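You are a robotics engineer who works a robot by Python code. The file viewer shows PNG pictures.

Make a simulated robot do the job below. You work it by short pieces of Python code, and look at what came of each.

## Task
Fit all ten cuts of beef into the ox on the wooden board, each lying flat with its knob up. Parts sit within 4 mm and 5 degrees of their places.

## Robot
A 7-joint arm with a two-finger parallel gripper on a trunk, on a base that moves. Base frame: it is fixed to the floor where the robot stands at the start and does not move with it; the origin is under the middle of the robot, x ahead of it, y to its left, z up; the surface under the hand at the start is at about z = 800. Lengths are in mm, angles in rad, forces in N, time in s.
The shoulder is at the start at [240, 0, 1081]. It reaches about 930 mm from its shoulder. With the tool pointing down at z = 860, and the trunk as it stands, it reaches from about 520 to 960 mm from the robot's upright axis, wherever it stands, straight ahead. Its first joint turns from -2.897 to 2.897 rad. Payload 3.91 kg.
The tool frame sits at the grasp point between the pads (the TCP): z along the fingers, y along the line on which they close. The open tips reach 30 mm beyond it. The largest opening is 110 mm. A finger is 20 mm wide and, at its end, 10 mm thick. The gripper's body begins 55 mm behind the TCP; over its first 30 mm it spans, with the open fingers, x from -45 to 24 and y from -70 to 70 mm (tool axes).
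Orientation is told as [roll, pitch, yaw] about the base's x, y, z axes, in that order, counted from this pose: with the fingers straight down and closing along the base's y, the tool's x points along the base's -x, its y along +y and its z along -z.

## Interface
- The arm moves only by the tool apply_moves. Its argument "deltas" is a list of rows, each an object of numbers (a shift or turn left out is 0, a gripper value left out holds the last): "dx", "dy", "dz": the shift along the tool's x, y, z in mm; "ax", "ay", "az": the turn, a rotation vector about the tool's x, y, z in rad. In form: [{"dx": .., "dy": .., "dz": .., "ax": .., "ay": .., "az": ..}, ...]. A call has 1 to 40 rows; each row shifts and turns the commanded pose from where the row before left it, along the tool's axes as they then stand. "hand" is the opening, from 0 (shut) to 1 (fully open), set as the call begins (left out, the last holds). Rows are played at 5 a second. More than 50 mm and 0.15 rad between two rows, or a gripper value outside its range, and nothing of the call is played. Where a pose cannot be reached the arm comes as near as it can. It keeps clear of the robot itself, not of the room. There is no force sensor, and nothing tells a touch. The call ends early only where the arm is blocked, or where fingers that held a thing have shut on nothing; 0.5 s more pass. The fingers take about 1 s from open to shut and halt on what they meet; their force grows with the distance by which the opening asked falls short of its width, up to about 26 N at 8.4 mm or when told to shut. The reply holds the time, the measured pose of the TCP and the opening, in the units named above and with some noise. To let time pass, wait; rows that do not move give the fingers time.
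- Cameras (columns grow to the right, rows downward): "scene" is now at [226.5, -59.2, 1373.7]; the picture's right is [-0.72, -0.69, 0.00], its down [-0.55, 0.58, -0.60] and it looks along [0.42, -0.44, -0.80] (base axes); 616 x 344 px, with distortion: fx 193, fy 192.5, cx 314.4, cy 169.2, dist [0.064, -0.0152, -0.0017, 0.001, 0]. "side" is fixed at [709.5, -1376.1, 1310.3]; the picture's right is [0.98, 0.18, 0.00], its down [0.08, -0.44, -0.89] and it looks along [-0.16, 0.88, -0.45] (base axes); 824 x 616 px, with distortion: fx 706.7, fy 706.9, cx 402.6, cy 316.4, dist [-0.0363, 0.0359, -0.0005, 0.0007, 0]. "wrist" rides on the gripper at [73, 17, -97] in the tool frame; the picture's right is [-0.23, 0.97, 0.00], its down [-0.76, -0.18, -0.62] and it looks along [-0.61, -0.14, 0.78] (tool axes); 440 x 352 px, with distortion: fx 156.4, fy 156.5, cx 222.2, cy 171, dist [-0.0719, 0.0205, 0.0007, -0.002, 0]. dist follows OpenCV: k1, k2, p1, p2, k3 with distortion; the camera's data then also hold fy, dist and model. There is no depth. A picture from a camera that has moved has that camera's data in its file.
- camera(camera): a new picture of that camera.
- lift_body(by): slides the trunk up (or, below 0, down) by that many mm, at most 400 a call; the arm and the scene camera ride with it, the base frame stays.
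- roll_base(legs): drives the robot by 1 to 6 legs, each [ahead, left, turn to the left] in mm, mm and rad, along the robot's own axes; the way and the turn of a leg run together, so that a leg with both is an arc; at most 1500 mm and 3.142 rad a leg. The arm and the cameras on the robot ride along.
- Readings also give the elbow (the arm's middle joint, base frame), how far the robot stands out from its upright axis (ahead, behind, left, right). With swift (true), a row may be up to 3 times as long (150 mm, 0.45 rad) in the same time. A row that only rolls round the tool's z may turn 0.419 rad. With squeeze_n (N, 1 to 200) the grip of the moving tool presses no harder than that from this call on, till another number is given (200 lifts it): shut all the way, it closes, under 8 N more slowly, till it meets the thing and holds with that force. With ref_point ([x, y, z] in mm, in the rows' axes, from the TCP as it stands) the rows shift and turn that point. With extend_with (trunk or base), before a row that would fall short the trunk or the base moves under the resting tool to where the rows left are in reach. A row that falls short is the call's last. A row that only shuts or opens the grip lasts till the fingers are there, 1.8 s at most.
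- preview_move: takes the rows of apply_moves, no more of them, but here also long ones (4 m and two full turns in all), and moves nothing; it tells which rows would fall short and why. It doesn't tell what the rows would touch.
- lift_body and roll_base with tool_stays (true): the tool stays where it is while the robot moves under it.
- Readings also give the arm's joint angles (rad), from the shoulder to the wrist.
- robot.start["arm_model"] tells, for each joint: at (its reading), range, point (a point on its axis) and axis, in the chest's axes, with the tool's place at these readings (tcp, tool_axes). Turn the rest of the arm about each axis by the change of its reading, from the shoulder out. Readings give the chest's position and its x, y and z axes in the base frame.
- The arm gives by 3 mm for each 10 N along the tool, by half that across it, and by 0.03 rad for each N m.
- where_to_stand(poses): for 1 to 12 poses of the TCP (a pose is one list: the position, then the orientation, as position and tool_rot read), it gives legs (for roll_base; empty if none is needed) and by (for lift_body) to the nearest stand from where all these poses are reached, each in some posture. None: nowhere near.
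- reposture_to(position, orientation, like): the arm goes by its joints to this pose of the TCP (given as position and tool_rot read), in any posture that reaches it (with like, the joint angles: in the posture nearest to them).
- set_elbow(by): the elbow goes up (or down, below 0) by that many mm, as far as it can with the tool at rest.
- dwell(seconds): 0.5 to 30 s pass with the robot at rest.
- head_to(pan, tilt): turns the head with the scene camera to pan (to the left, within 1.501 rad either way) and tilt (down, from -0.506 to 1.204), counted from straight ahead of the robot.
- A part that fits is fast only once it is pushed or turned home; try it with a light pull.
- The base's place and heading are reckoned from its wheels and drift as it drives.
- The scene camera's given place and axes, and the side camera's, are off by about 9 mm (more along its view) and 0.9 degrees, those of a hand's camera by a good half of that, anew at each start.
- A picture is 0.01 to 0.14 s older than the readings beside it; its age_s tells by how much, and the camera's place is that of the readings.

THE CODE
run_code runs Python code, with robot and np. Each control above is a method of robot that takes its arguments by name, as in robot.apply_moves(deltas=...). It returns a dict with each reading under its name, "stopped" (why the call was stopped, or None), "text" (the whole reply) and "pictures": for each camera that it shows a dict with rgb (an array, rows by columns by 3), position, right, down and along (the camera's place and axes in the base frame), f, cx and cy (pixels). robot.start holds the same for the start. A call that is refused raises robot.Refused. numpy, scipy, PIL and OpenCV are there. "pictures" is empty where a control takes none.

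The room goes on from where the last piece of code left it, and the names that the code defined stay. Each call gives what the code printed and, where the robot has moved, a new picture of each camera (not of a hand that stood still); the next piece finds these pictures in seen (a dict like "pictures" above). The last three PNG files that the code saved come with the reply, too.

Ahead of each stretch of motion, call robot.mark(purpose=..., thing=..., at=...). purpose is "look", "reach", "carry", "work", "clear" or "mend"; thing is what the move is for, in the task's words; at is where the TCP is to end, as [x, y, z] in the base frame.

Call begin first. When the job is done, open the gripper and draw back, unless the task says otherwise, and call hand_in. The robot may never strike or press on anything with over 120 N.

Request:
begin()

```text
The code runs in /workdir/runs/start0.
clock: 0.0
position: [505.4, -230.6, 1097.1]
tool_rot: [-0.001, 0.0, 0.0]
width: 110.1
joint angles: [-0.38, 1.785, 1.044, 2.114, 1.094, 1.887, 1.272]
elbow: [575.6, 102.1, 1173.4]
trunk travel left (down, up): [-596.0, 87.0]
robot x, y, heading: [-2.0, -3.5, -0.003]
stands out: [645.0, 340.0, 340.0, 340.0]
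chest position: [141.0, -1.0, 1080.7]
chest axes: [[1.0, 0.0, 0.0], [0.0, 1.0, 0.0], [0.0, 0.0, 1.0]]
head pan, tilt: [-0.81, 0.925]
at 0 s; pictures: scene, wrist, side
```

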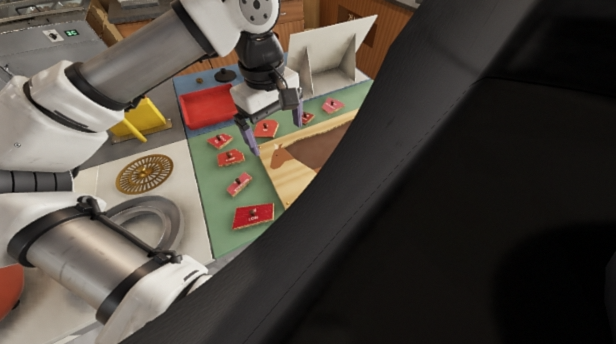

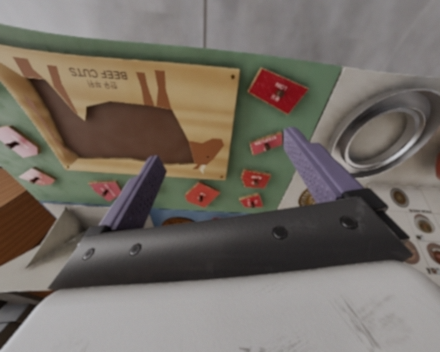

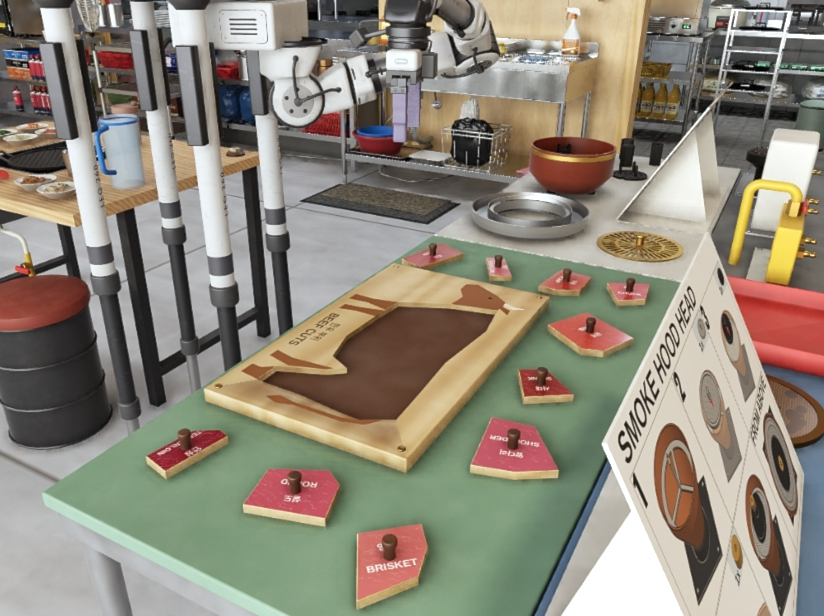

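```python
import numpy as np, cv2, os
from PIL import Image
s=robot.start
print({k:v for k,v in s.items() if k not in('pictures',)})
for k,p in s['pictures'].items():
    print(k,{a:(b if a!='rgb' else b.shape) for a,b in p.items()})
def save(p,name,sc=2,box=None):
    a=p['rgb'] if isinstance(p,dict) else p
    if box: a=a[box[1]:box[3],box[0]:box[2]]
    a=cv2.resize(np.ascontiguousarray(a),None,fx=sc,fy=sc,interpolation=cv2.INTER_CUBIC)
    Image.fromarray(a).save(name)
save(s['pictures']['side'],'side0.png',2.5,(100,210,700,616))
save(s['pictures']['wrist'],'wrist0.png',3)
save(s['pictures']['scene'],'scene0.png',5,(160,60,400,270))
print(os.getcwd())
```

```text
{'stopped': None, 'text': 'clock: 0.0\nposition: [505.4, -230.6, 1097.1]\ntool_rot: [-0.001, 0.0, 0.0]\nwidth: 110.1\njoint angles: [-0.38, 1.785, 1.044, 2.114, 1.094, 1.887, 1.272]\nelbow: [575.6, 102.1, 1173.4]\ntrunk travel left (down, up): [-596.0, 87.0]\nrobot x, y, heading: [-2.0, -3.5, -0.003]\nstands out: [645.0, 340.0, 340.0, 340.0]\nchest position: [141.0, -1.0, 1080.7]\nchest axes: [[1.0, 0.0, 0.0], [0.0, 1.0, 0.0], [0.0, 0.0, 1.0]]\nhead pan, tilt: [-0.81, 0.925]', 'clock': 0.0, 'position': [505.4, -230.6, 1097.1], 'tool_rot': [-0.001, 0.0, 0.0], 'width': 110.1, 'joint angles': [-0.38, 1.785, 1.044, 2.114, 1.094, 1.887, 1.272], 'elbow': [575.6, 102.1, 1173.4], 'trunk travel left (down, up)': [-596.0, 87.0], 'robot x, y, heading': [-2.0, -3.5, -0.003], 'stands out': [645.0, 340.0, 340.0, 340.0], 'chest position': [141.0, -1.0, 1080.7], 'chest axes': [[1.0, 0.0, 0.0], [0.0, 1.0, 0.0], [0.0, 0.0, 1.0]], 'head pan, tilt': [-0.81, 0.925], 'arm_model': {'at': [-0.38066, 1.7853, 1.04388, 2.11359, 1.09415, 1.8867, 1.27304], 'range': [[-2.86234, 2.86234], [-1.15192, 2.16421], [-2.56563, 2.56563], [0.03491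, 2.56563], [-2.86234, 2.86234], [-2.00713, 2.00713], [-3.00197, 3.00197]], 'point': [[100.0, 0.0, 100.0], [100.0, 0.0, 0.0], [198.0, 39.2, 23.0], [434.4, 101.0, 94.0], [433.7, -8.1, 145.2], [365.5, -230.6, 221.3], [365.5, -230.6, 151.3]], 'axis': [[0.0, 0.0, -1.0], [0.3715, -0.9284, 0.0], [0.9072, 0.363, 0.2129], [0.3577, -0.3986, -0.8445], [-0.2788, -0.9087, 0.3108], [0.956, -0.2933, 0.0], [0.0, -0.0001, -1.0]], 'slides': [False, False, False, False, False, False, False], 'tcp': [365.5, -230.6, 16.3], 'tool_axes': [[-1.0, -0.0001, 0.0], [-0.0001, 1.0, -0.0001], [0.0, -0.0001, -1.0]]}}
scene {'position': array([ 226.5,  -59.2, 1373.7]), 'right': array([-0.7238, -0.69  ,  0.    ]), 'down': array([-0.5511,  0.5781, -0.6018]), 'along': array([ 0.4152, -0.4355, -0.7987]), 'f': 193.0, 'cx': 314.4, 'cy': 169.2, 'fy': 192.5, 'dist': array([ 0.064 , -0.0152, -0.0017,  0.001 ,  0.    ]), 'model': 'radial', 'age_s': 0.033, 'rgb': (344, 616, 3)}
wrist {'position': array([ 433.3, -213.2, 1194.6]), 'right': array([ 2.273e-01,  9.739e-01, -9.000e-04]), 'down': array([ 0.7619, -0.1773,  0.623 ]), 'along': array([ 0.6065, -0.1423, -0.7823]), 'f': 156.4, 'cx': 222.2, 'cy': 171.0, 'fy': 156.5, 'dist': array([-0.0719,  0.0205,  0.0007, -0.002 ,  0.    ]), 'model': 'radial', 'age_s': 0.041, 'rgb': (352, 440, 3)}
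side {'position': array([  709.5, -1376.1,  1310.3]), 'right': array([0.9836, 0.1804, 0.    ]), 'down': array([ 0.0815, -0.4444, -0.8921]), 'along': array([-0.1609,  0.8775, -0.4518]), 'f': 706.7, 'cx': 402.6, 'cy': 316.4, 'fy': 706.9, 'dist': array([-0.0363,  0.0359, -0.0005,  0.0007,  0.    ]), 'model': 'radial', 'age_s': 0.06, 'rgb': (616, 824, 3)}
/workdir/runs/start0
at 0 s; pictures: side0.png, wrist0.png, scene0.png
```

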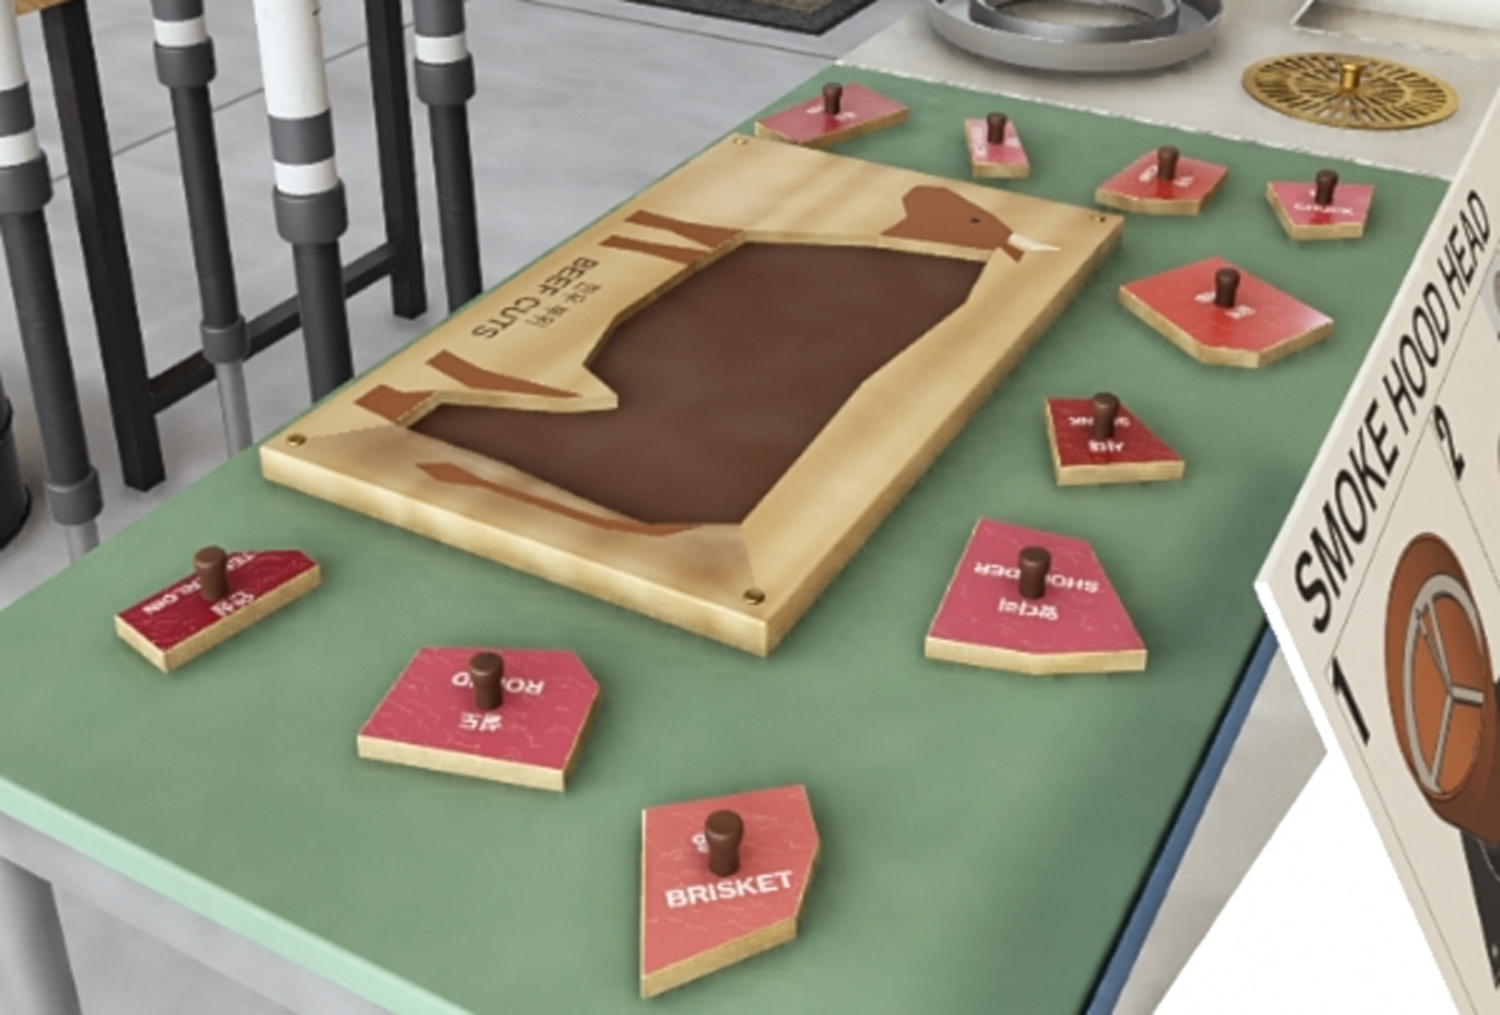

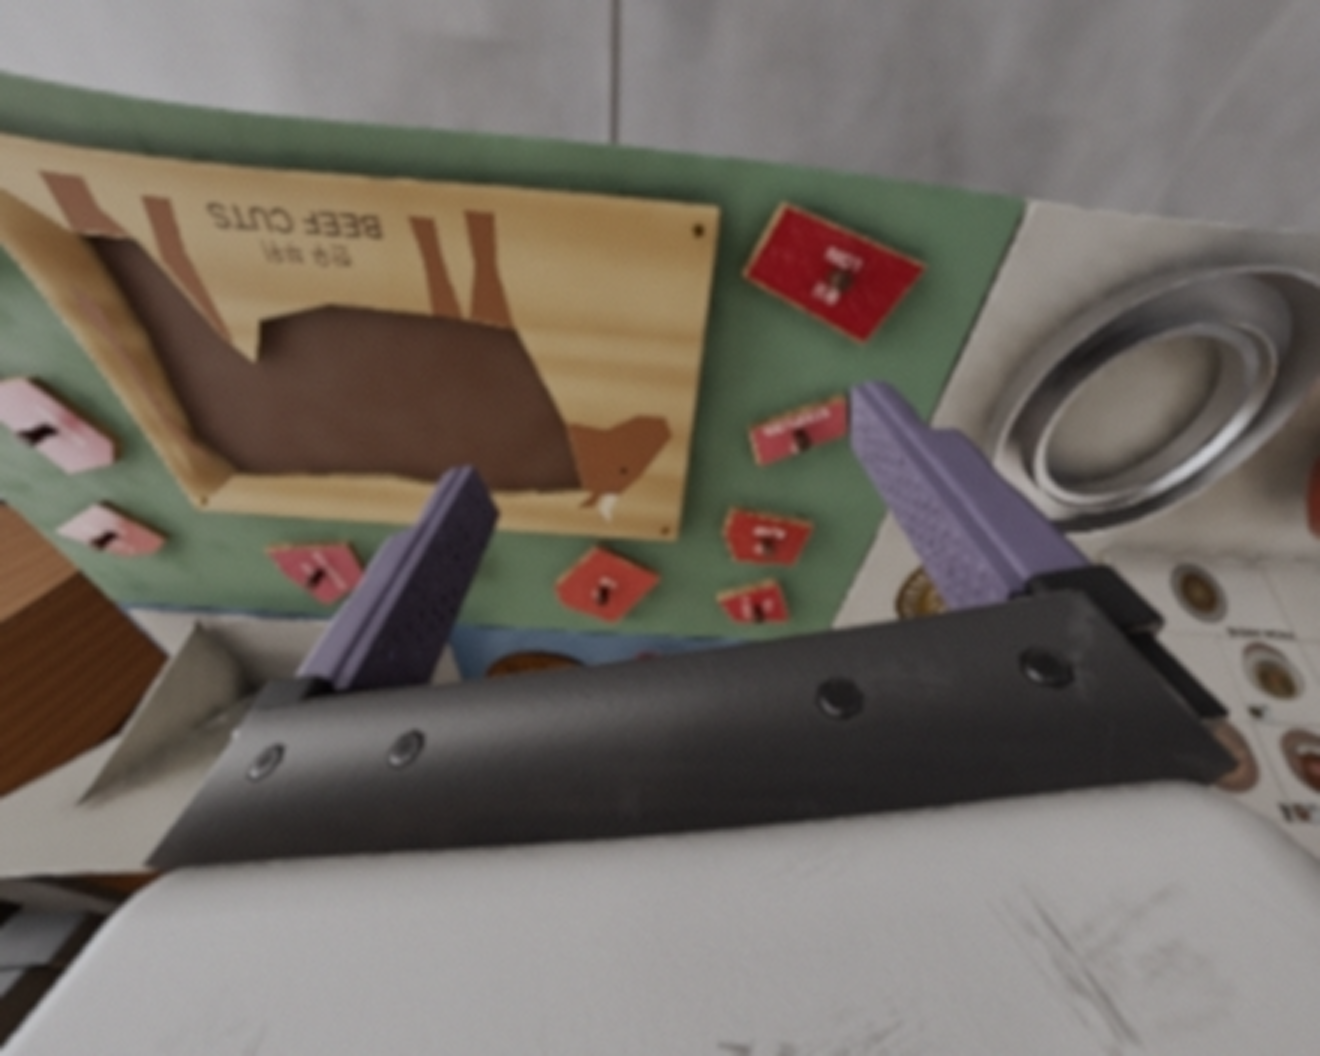

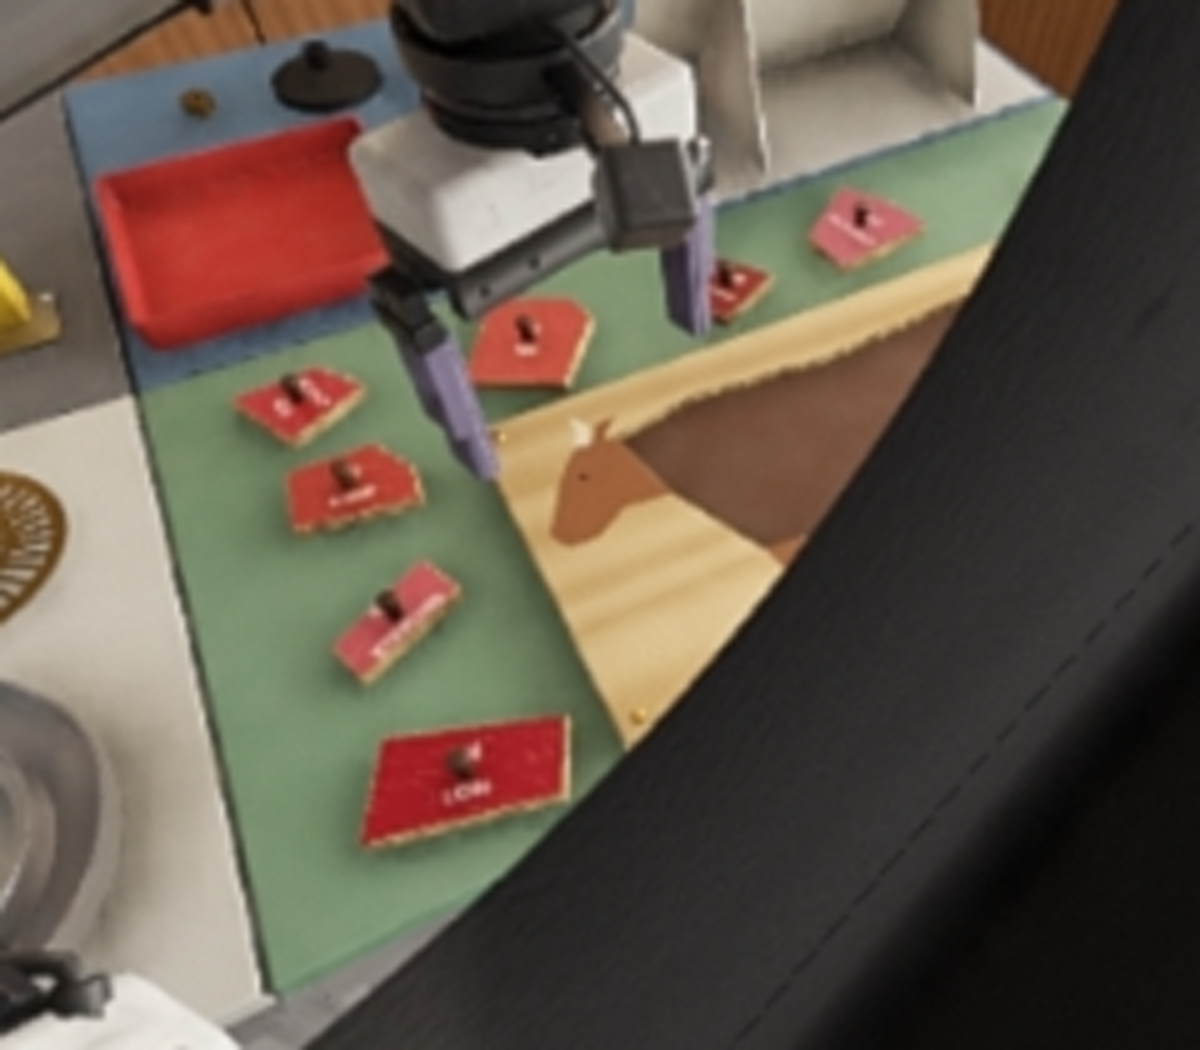

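```python
from scipy.spatial.transform import Rotation as Rot
def camK(p): return np.array([[p['f'],0,p['cx']],[0,p['fy'],p['cy']],[0,0,1.]])
def camR(p):
    R=np.array([p['right'],p['down'],p['along']],float)
    U,_,V=np.linalg.svd(R); return U@V
def proj(p,P):
    P=np.asarray(P,float); sh=P.shape[:-1]
    Q=(P.reshape(-1,3)-p['position'])@camR(p).T
    z=np.maximum(Q[:,2],1e-3)
    x=Q[:,0]/z;y=Q[:,1]/z
    k1,k2,p1,p2,k3=p['dist']; r2=x*x+y*y
    d=1+k1*r2+k2*r2**2+k3*r2**3
    xd=x*d+2*p1*x*y+p2*(r2+2*x*x); yd=y*d+p1*(r2+2*y*y)+2*p2*x*y
    uv=np.stack([p['f']*xd+p['cx'],p['fy']*yd+p['cy']],-1)
    uv[(Q[:,2]<1)|(r2>6)]=-1e4
    return uv.reshape(sh+(2,))
def rays(p,uv):
    uv=np.asarray(uv,float).reshape(-1,2)
    xd=(uv[:,0]-p['cx'])/p['f'];yd=(uv[:,1]-p['cy'])/p['fy']
    k1,k2,p1,p2,k3=p['dist'];x=xd.copy();y=yd.copy()
    for _ in range(60):
        r2=x*x+y*y;d=1+k1*r2+k2*r2**2+k3*r2**3
        x=(xd-(2*p1*x*y+p2*(r2+2*x*x)))/d;y=(yd-(p1*(r2+2*y*y)+2*p2*x*y))/d
    return np.stack([x,y,np.ones_like(x)],-1)@camR(p)
def back(p,uv,z):
    r=rays(p,uv);t=(z-p['position'][2])/r[:,2]
    return p['position']+r*t[:,None]
def ortho(p,z,x0,x1,y0,y1,sc=1.5,img=None,grid=None):
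    # picture: up = +x, left = +y
    H=int((x1-x0)*sc);W=int((y1-y0)*sc)
    X=x1-np.arange(H)/sc;Y=y1-np.arange(W)/sc
    XX,YY=np.meshgrid(X,Y,indexing='ij')
    uv=proj(p,np.stack([XX,YY,np.full_like(XX,z)],-1)).astype(np.float32)
    o=cv2.remap(p['rgb'] if img is None else img,uv[...,0],uv[...,1],cv2.INTER_CUBIC)
    if grid:
        o=np.ascontiguousarray(np.clip(o,0,255).astype(np.uint8))
        for x in np.arange(np.ceil(x0/grid)*grid,x1,grid):
            r=int((x1-x)*sc);cv2.line(o,(0,r),(12,r),(255,255,0),1);cv2.putText(o,str(int(x)),(14,r+4),0,0.4,(255,255,0),1)
            for y in np.arange(np.ceil(y0/grid)*grid,y1,grid):
                cv2.circle(o,(int((y1-y)*sc),r),1,(0,255,255),-1)
        for y in np.arange(np.ceil(y0/grid)*grid,y1,grid):
            c=int((y1-y)*sc);cv2.line(o,(c,0),(c,12),(255,255,0),1);cv2.putText(o,str(int(y)),(c-14,24),0,0.4,(255,255,0),1)
    return o
P0=s['pictures']
for k in P0:
    Image.fromarray(ortho(P0[k],810,250,950,-950,50,1.4,grid=50)).save('o_'+k+'.png')
```

```text
at 0 s; pictures: o_scene.png, o_wrist.png, o_side.png
```

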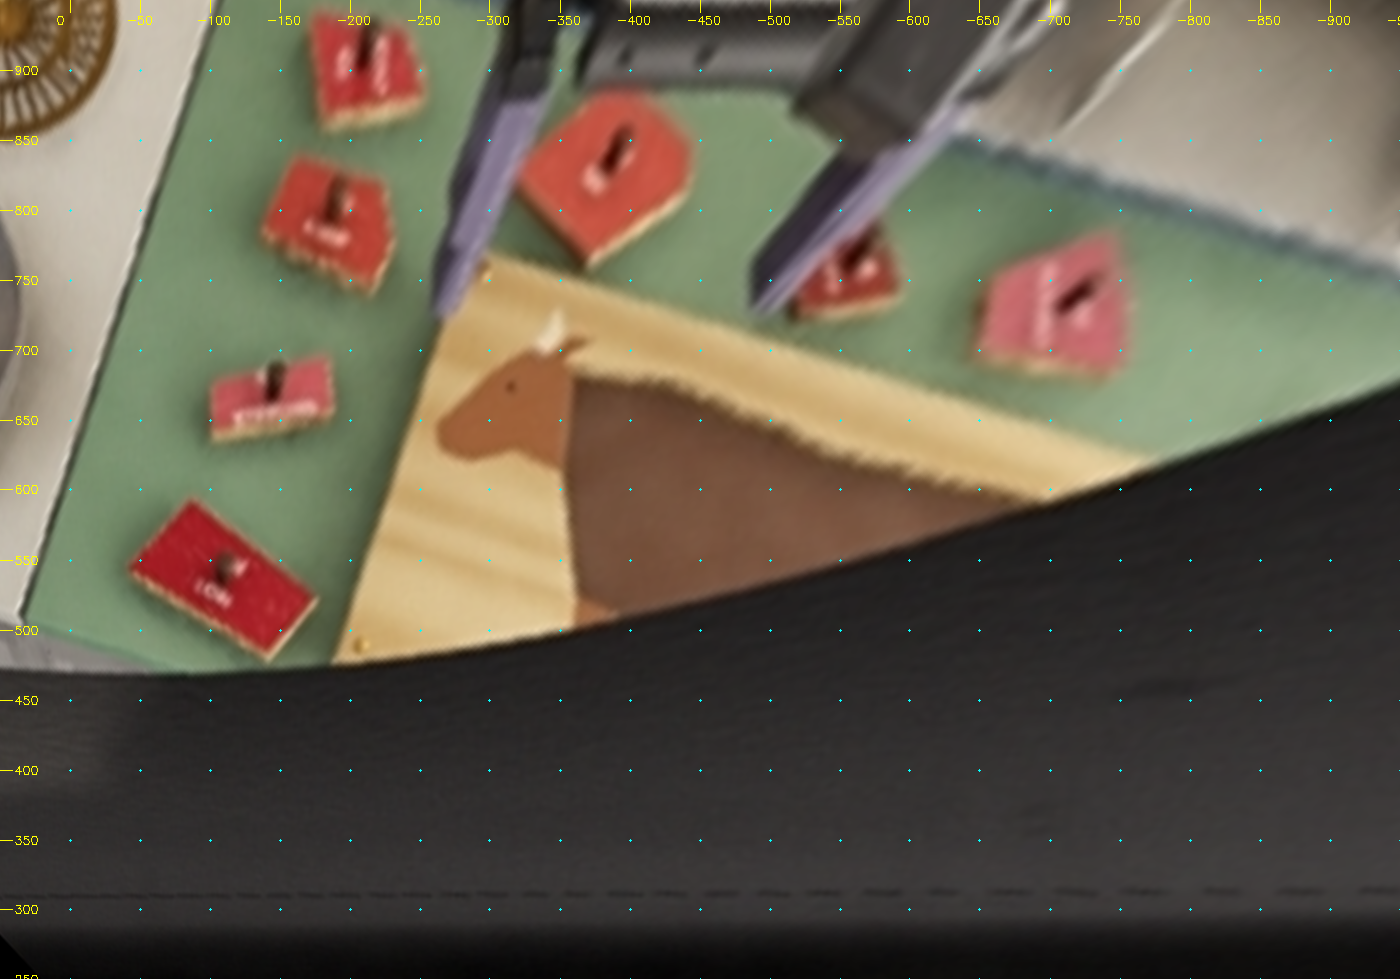

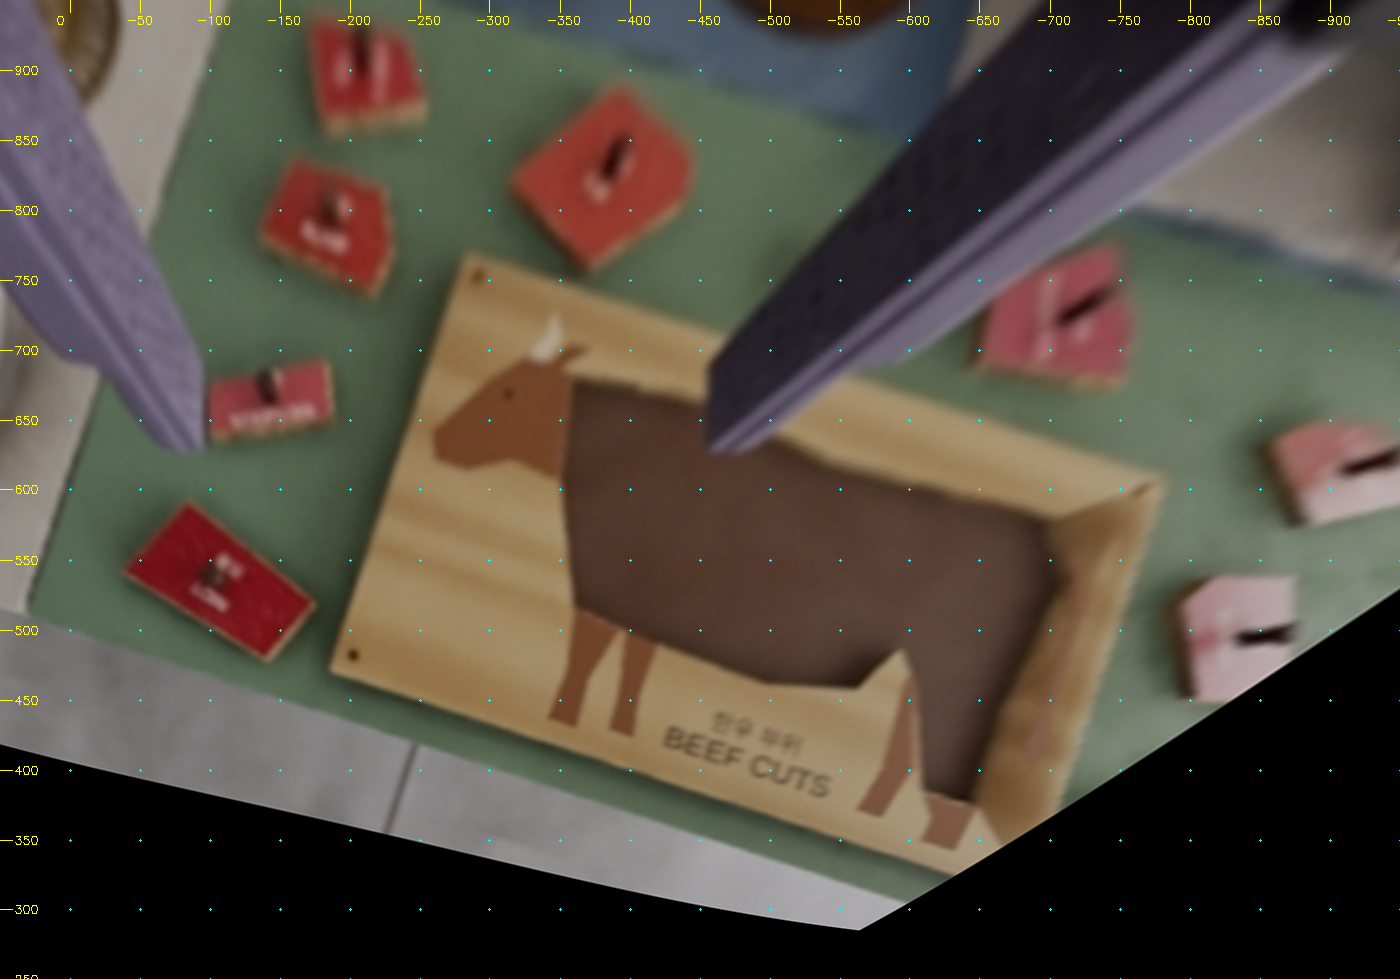

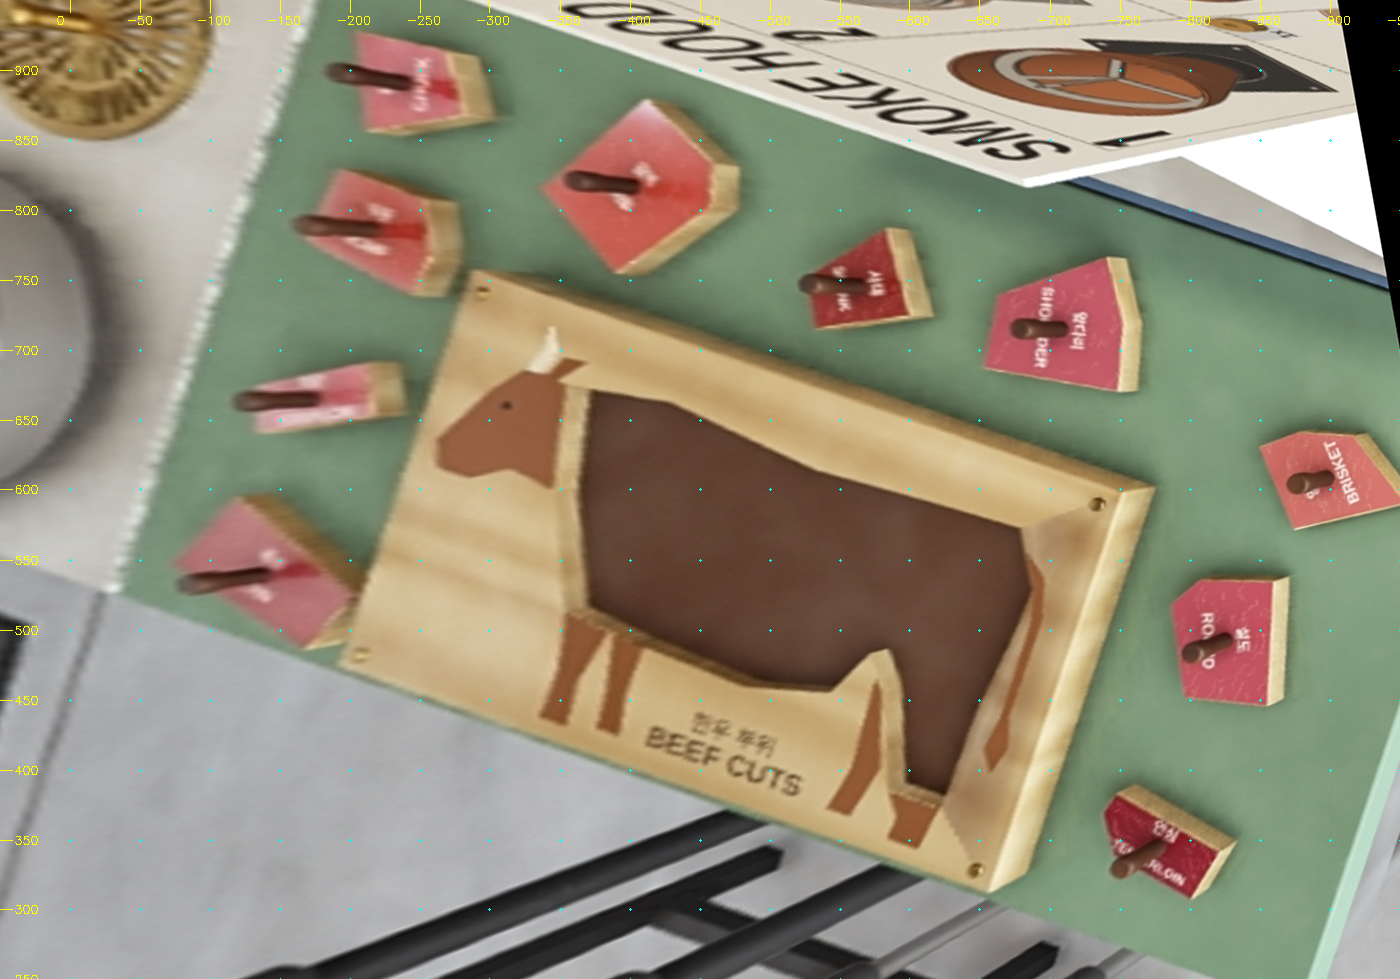

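```python
import time,pickle
t=time.time()
r=robot.camera(camera='wrist');print(r['text']);print(r.keys(), time.time()-t)
def shot(cam,n=6):
    ps=[];rs=[]
    for i in range(n):
        r=robot.camera(camera=cam);ps.append(r['pictures'][cam]);rs.append(r)
    p=dict(ps[0])
    p['f32']=np.mean([q['rgb'].astype(np.float32) for q in ps],0)
    p['rgb']=np.clip(p['f32']+.5,0,255).astype(np.uint8)
    for k in('position','right','down','along'):
        p[k+'_all']=np.array([q[k] for q in ps]);p[k]=p[k+'_all'].mean(0)
    p['sd']=np.std([q['rgb'].astype(np.float32) for q in ps],0).mean()
    p['cam']=cam
    return p
A0={k:shot(k,8) for k in('side','wrist','scene')}
for k,p in A0.items(): print(k,p['sd'],p['position_all'],p['along_all'][:3])
print(time.time()-t)
save(A0['side'],'side0a.png',5,(380,225,680,425))
save(A0['side'],'side0b.png',4,(130,390,580,616))
save(A0['side'],'side0c.png',4,(190,250,570,480))
```

```text
taken
dict_keys(['stopped', 'text', 'taken', 'pictures']) 0.45201563835144043
side 0.71732396 [[  709.5 -1376.1  1310.3]
 [  709.5 -1376.1  1310.3]
 [  709.5 -1376.1  1310.3]
 [  709.5 -1376.1  1310.3]
 [  709.5 -1376.1  1310.3]
 [  709.5 -1376.1  1310.3]
 [  709.5 -1376.1  1310.3]
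 [  709.5 -1376.1  1310.3]] [[-0.1609  0.8775 -0.4518]
 [-0.1609  0.8775 -0.4518]
 [-0.1609  0.8775 -0.4518]]
wrist 3.7626307 [[ 433.3 -213.2 1194.6]
 [ 433.3 -213.2 1194.6]
 [ 433.3 -213.2 1194.6]
 [ 433.3 -213.2 1194.6]
 [ 433.3 -213.2 1194.6]
 [ 433.3 -213.2 1194.6]
 [ 433.3 -213.2 1194.6]
 [ 433.3 -213.2 1194.6]] [[ 0.6065 -0.1423 -0.7823]
 [ 0.6065 -0.1423 -0.7823]
 [ 0.6065 -0.1423 -0.7823]]
scene 0.6903508 [[ 226.5  -59.2 1373.7]
 [ 226.5  -59.2 1373.7]
 [ 226.5  -59.2 1373.7]
 [ 226.5  -59.2 1373.7]
 [ 226.5  -59.2 1373.7]
 [ 226.5  -59.2 1373.7]
 [ 226.5  -59.2 1373.7]
 [ 226.5  -59.2 1373.7]] [[ 0.4152 -0.4355 -0.7987]
 [ 0.4152 -0.4355 -0.7987]
 [ 0.4152 -0.4355 -0.7987]]
13.267428636550903
at 0 s; pictures: side0a.png, side0b.png, side0c.png
```

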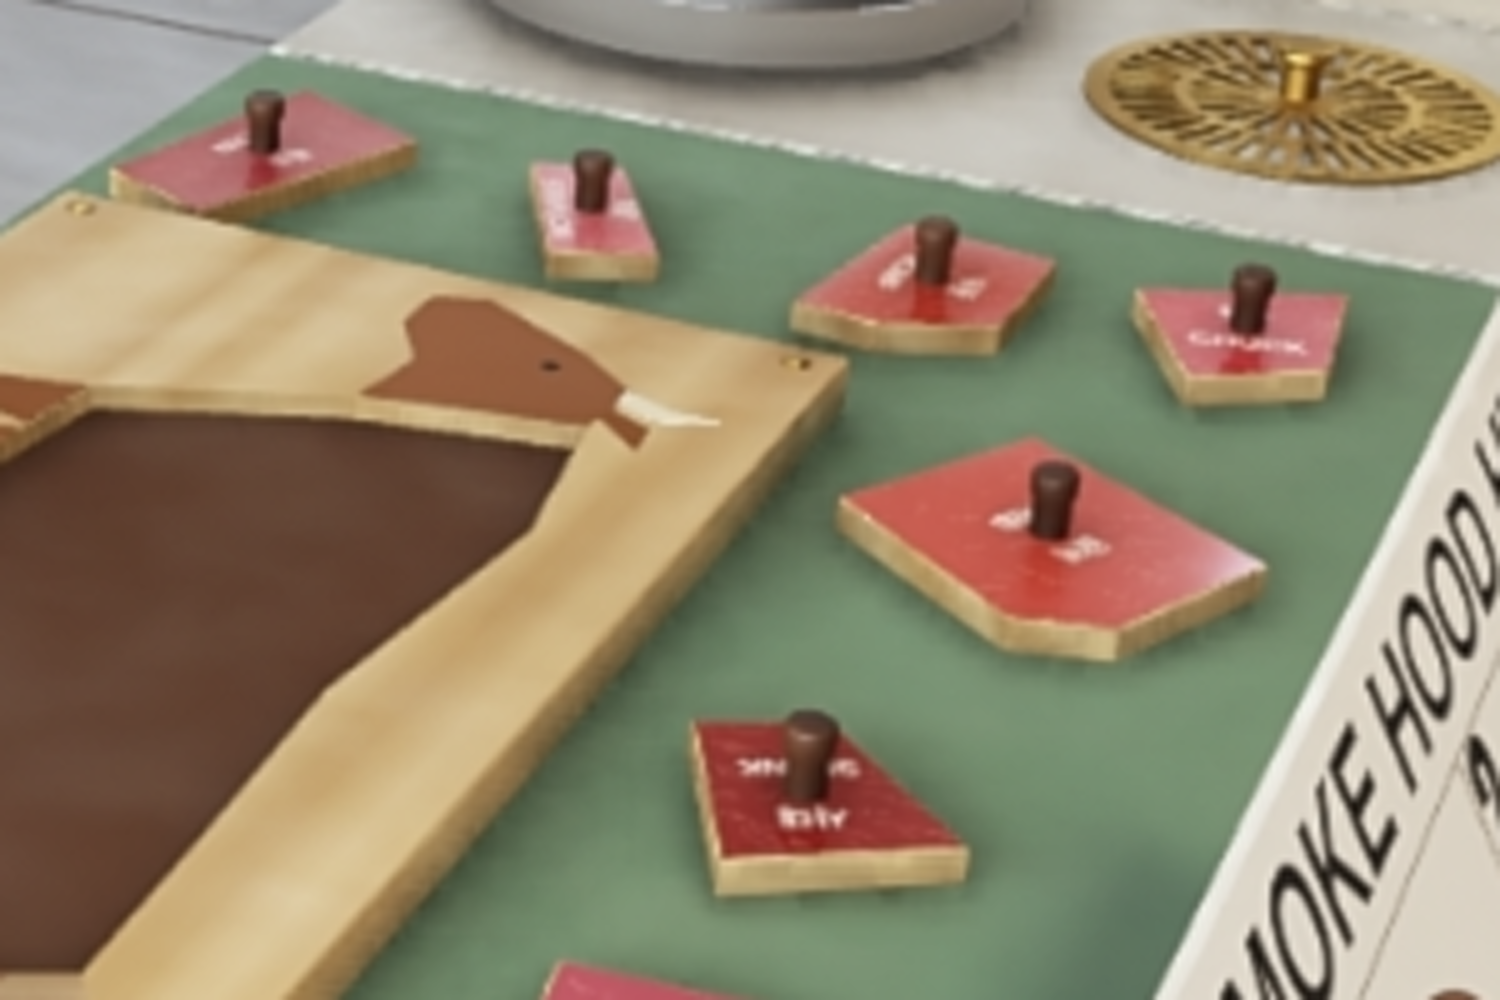

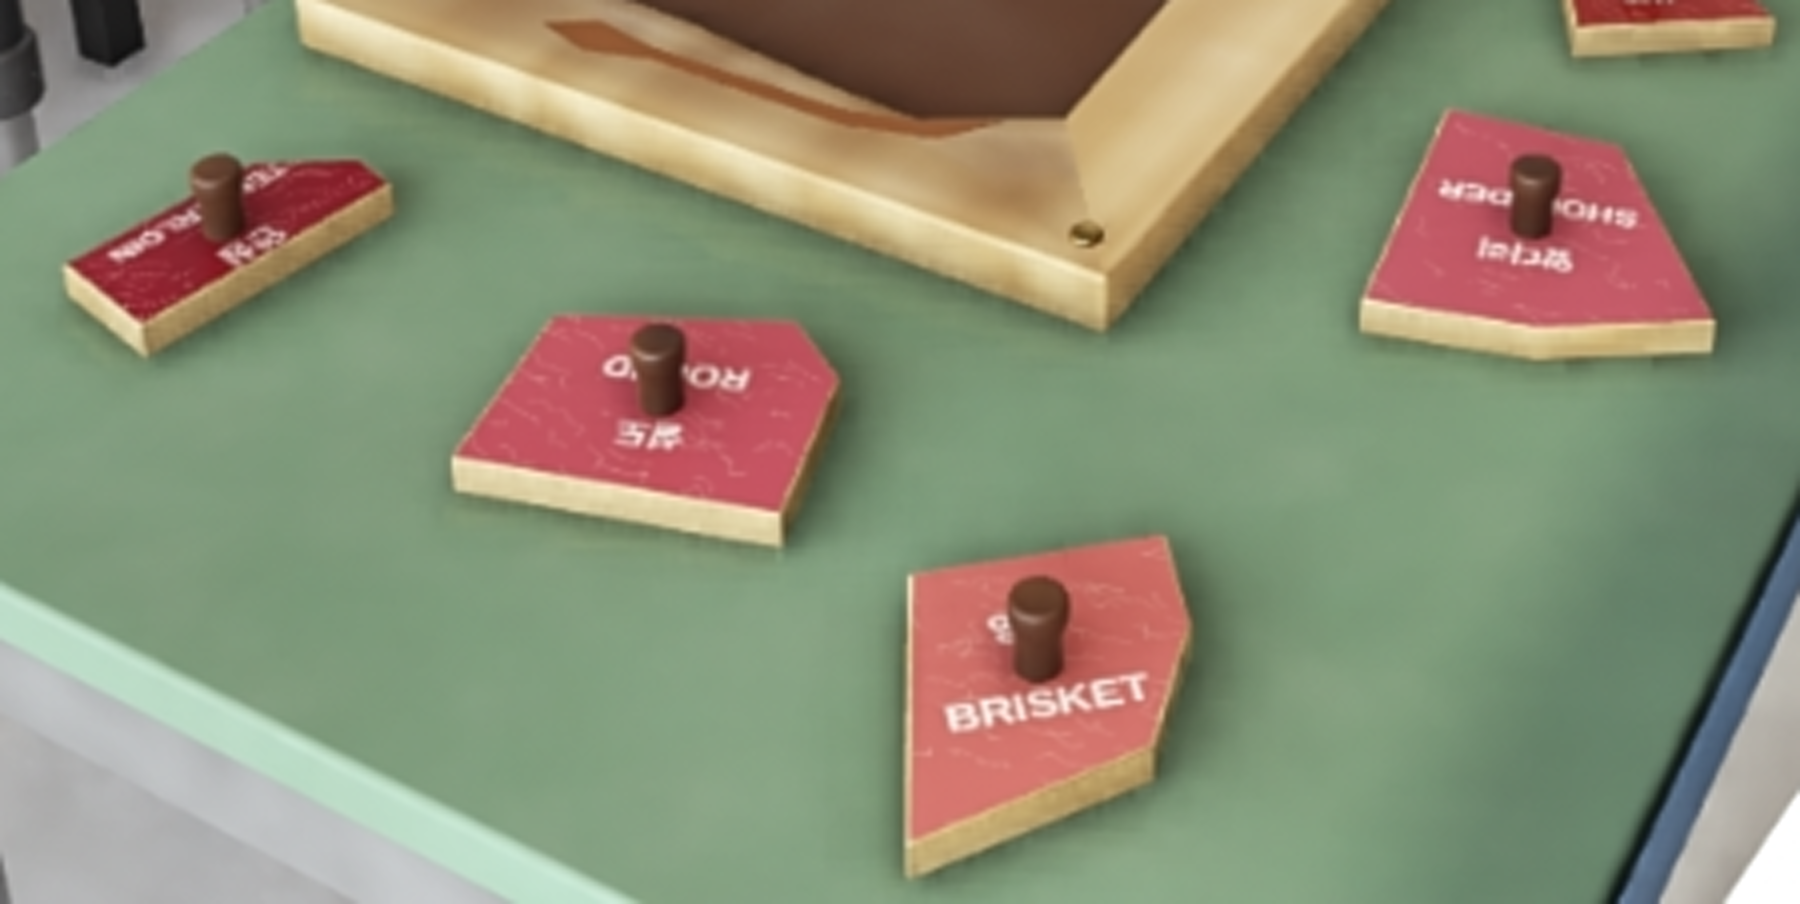

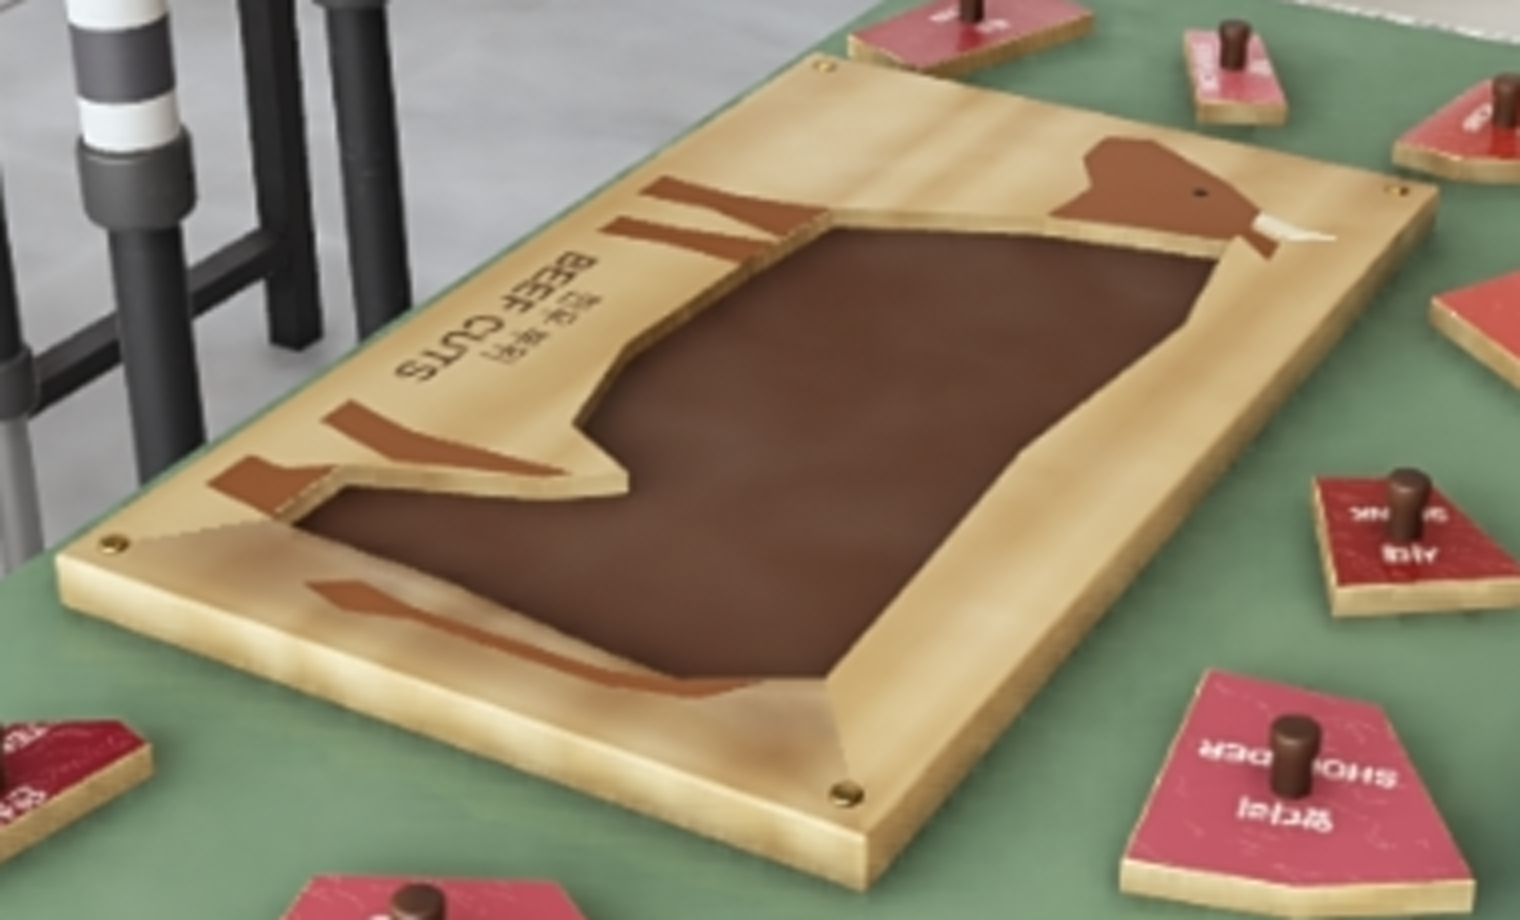

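```python
from scipy.optimize import least_squares
def px(pts,sc,box): return (np.array(pts,float)+.5)/sc-.5+np.array(box)
a=lambda p:px(p,5,(380,225)); b=lambda p:px(p,4,(130,390)); c=lambda p:px(p,4,(190,250))
sidepts={
'loin':a([(112,172),(310,90),(417,142),(205,212)]),
'strip':a([(531,163),(622,163),(659,254),(548,254)]),
'rump':a([(791,305),(905,222),(1055,257),(997,326),(880,324)]),
'chuck':a([(1134,289),(1348,294),(1328,370),(1182,376)]),
'rib':a([(838,497),(1035,437),(1266,567),(1116,628),(1001,617)]),
'shank':a([(691,722),(835,720),(968,847),(718,860)]),
'tender':b([(64,265),(245,163),(358,159),(393,185),(144,323)]),
'round':b([(452,457),(553,315),(797,320),(840,379),(782,513)]),
'brisket':b([(909,575),(1166,535),(1191,625),(1153,744),(907,844)]),
'shoulder':b([(1447,109),(1623,146),(1714,319),(1538,327),(1361,299)]),
'board':c([(58,556),(815,52),(1438,186),(866,835)]),
'recess':c([(829,208),(1050,216),(1232,241),(1186,324),(1023,450),(828,678),(681,677),(283,519),(338,466),(520,479),(626,470),(572,425),(620,350)]),
'eye':c([(1200,192)])}
def o2px(cam,pt): return proj(P0[cam],np.array([[950-pt[1]/1.4,50-pt[0]/1.4,810]]))[0]
obs=[('side',k,i,v) for k in sidepts for i,v in enumerate(sidepts[k])]
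W={'loin':{0:(268,660),1:(123,570),2:(190,503),3:(316,604)},'board':{1:(330,670),2:(467,253),3:(1166,478)},
'recess':{0:(577,607),1:(562,480),2:(573,376),7:(975,803),8:(921,790),10:(903,648),11:(858,688),12:(765,683)},'eye':{0:(508,394)},
'rib':{1:(510,183),2:(622,85),3:(688,145),4:(692,187),0:(588,268)},
'rump':{0:(375,290),1:(260,235),2:(294,157),3:(385,187),4:(395,240)},
'chuck':{0:(327,122),1:(311,15),2:(407,28),3:(427,100)},
'strip':{2:(328,361),3:(334,413),0:(211,434),1:(209,384)},
'shoulder':{0:(980,367),2:(1118,245),4:(1125,380)}}
S={'loin':{0:(268,654),1:(130,566),2:(192,499),3:(316,598)},'eye':{0:(511,387)},
'rib':{0:(588,258),3:(690,143),4:(692,183)},'rump':{0:(372,285),1:(262,230),2:(297,154),3:(385,184),4:(394,236)},
'chuck':{0:(324,120),1:(311,10),2:(405,22),3:(425,95)},'strip':{2:(329,357),3:(335,409),0:(212,432),1:(211,382)},
'shoulder':{0:(978,350),1:(995,270),2:(1118,230),4:(1120,368)},'board':{1:(334,662)}}
for cam,D in(('wrist',W),('scene',S)):
    for k in D:
        for i,v in D[k].items(): obs.append((cam,k,i,o2px(cam,v)))
# bottoms in the side picture
bot=[('board',3,c([(865,890)])[0]),('board',0,c([(61,602)])[0]),('round',0,b([(453,488)])[0]),('round',4,b([(783,546)])[0]),('brisket',4,b([(908,878)])[0]),('shoulder',2,b([(1712,351)])[0]),('shoulder',4,b([(1361,331)])[0]),('shank',3,a([(718,895)])[0]),('rib',3,a([(1115,660)])[0]),('chuck',3,a([(1182,404)])[0]),('strip',3,a([(548,278)])[0])]
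def adj(p,d):
    q=dict(p);R=camR(p)@Rot.from_rotvec(d[3:6]).as_matrix().T
    q['right'],q['down'],q['along']=R;q['position']=p['position']+d[:3];return q
keys=[(k,i) for k in sidepts for i in range(len(sidepts[k]))];ki={k:i for i,k in enumerate(keys)}
x0=np.r_[np.zeros(18),800,811,820,np.concatenate([back(P0['side'],sidepts[k],815)[:,:2].ravel() for k in sidepts])]
cams=['side','wrist','scene']
def res(x):
    C={k:adj(P0[k],x[6*i:6*i+6]) for i,k in enumerate(cams)};XY=x[21:].reshape(-1,2);r=[]
    for cam,k,i,v in obs:
        z=x[20] if k in('board','recess','eye') else x[19]
        r+=list((proj(C[cam],[[*XY[ki[k,i]],z]])[0]-v)/.5)
    for k,i,v in bot: r+=list((proj(C['side'],[[*XY[ki[k,i]],x[18]]])[0]-v)/.5)
    for i,sg in enumerate((1,.55,1)): r+=list(x[6*i:6*i+3]/(6*sg))+list(x[6*i+3:6*i+6]/(.01*sg))
    return np.array(r)
f=least_squares(res,x0,loss='soft_l1',x_scale='jac')
np.set_printoptions(precision=3,suppress=True,linewidth=160)
print(f.x[:18].reshape(3,6),f.x[18:21],np.std(f.fun))
XY=f.x[21:].reshape(-1,2)
poly0={k:np.array([XY[ki[k,i]] for i in range(len(sidepts[k]))]) for k in sidepts}
C0={k:adj(A0[k],f.x[6*i:6*i+6]) for i,k in enumerate(cams)}
z0=f.x[18:21].copy()
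B=poly0['board'];print(B,[np.linalg.norm(B[i]-B[i-1]) for i in range(4)])
for k,P in poly0.items(): print(k,P.mean(0),np.round([np.linalg.norm(P[(i+1)%len(P)]-P[i]) for i in range(len(P))],1))
ex=(B[0]-B[1]+B[3]-B[2]);ex/=np.linalg.norm(ex);ey=np.array([-ex[1],ex[0]]);bc=B.mean(0)
print(ex,ey,bc,np.degrees(np.arctan2(ey[1],ey[0])))
print((poly0['recess']-bc)@np.array([ex,ey]).T)
Image.fromarray(ortho(C0['side'],z0[1],270,970,-980,0,1.6,grid=50)).save('o_side.png')
```

```text
[[ 1.381  0.489  3.046  0.011 -0.002  0.007]
 [-1.103  0.426 -2.095  0.002  0.002 -0.002]
 [ 2.259 -1.983  3.671  0.007  0.01  -0.007]] [806.107 816.634 825.483] 0.6854966654678368
[[ 313.663 -659.902]
 [ 467.969 -185.714]
 [ 751.93  -280.16 ]
 [ 597.76  -752.725]] [np.float64(298.87711381113036), np.float64(498.6624723134004), np.float64(299.25530720357364), np.float64(497.0776637432771)]
loin [ 529.246 -111.543] [117.8  66.2 112.2  52.3]
strip [ 657.845 -144.044] [34.6 85.  38.8 87.4]
rump [ 780.006 -193.887] [89.2 58.3 67.  39.7 34.1]
chuck [ 888.872 -212.026] [75.2 67.7 50.6 71.5]
rib [ 813.904 -388.785] [ 82.7 101.6  66.4  32.9  85.3]
shank [ 742.057 -544.311] [40.2 69.  66.3 70.5]
tender [ 344.517 -763.803] [63.  33.6 18.7 84.9 39.8]
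round [ 495.06  -813.508] [60.5 67.8 28.4 53.1 90.1]
brisket [ 613.653 -887.306] [65.  31.2 38.6 61.8 82.8]
shoulder [ 714.449 -699.876] [55.1 84.1 49.4 48.9 99.7]
board [ 532.831 -469.625] [498.7 299.3 497.1 298.9]
recess [ 519.474 -521.374] [ 89.1  74.2  75.6 115.8 153.   44.4 164.5  37.3  62.6  35.9  39.   58.8 142.9]
eye [ 655.224 -307.342] [0.]
[-0.31  -0.951] [ 0.951 -0.31 ] [ 532.831 -469.625] -18.046898104323642
[[-103.149  -58.866]
 [-140.122   22.152]
 [-154.928   94.85 ]
 [ -80.313  106.961]
 [  34.861   94.634]
 [ 187.657  103.114]
 [ 208.845   64.144]
 [ 195.727  -99.865]
 [ 158.664 -103.863]
 [ 135.853  -45.539]
 [ 114.695  -16.56 ]
 [  96.108  -50.857]
 [  39.534  -66.989]]
at 0 s; pictures: o_side.png
```

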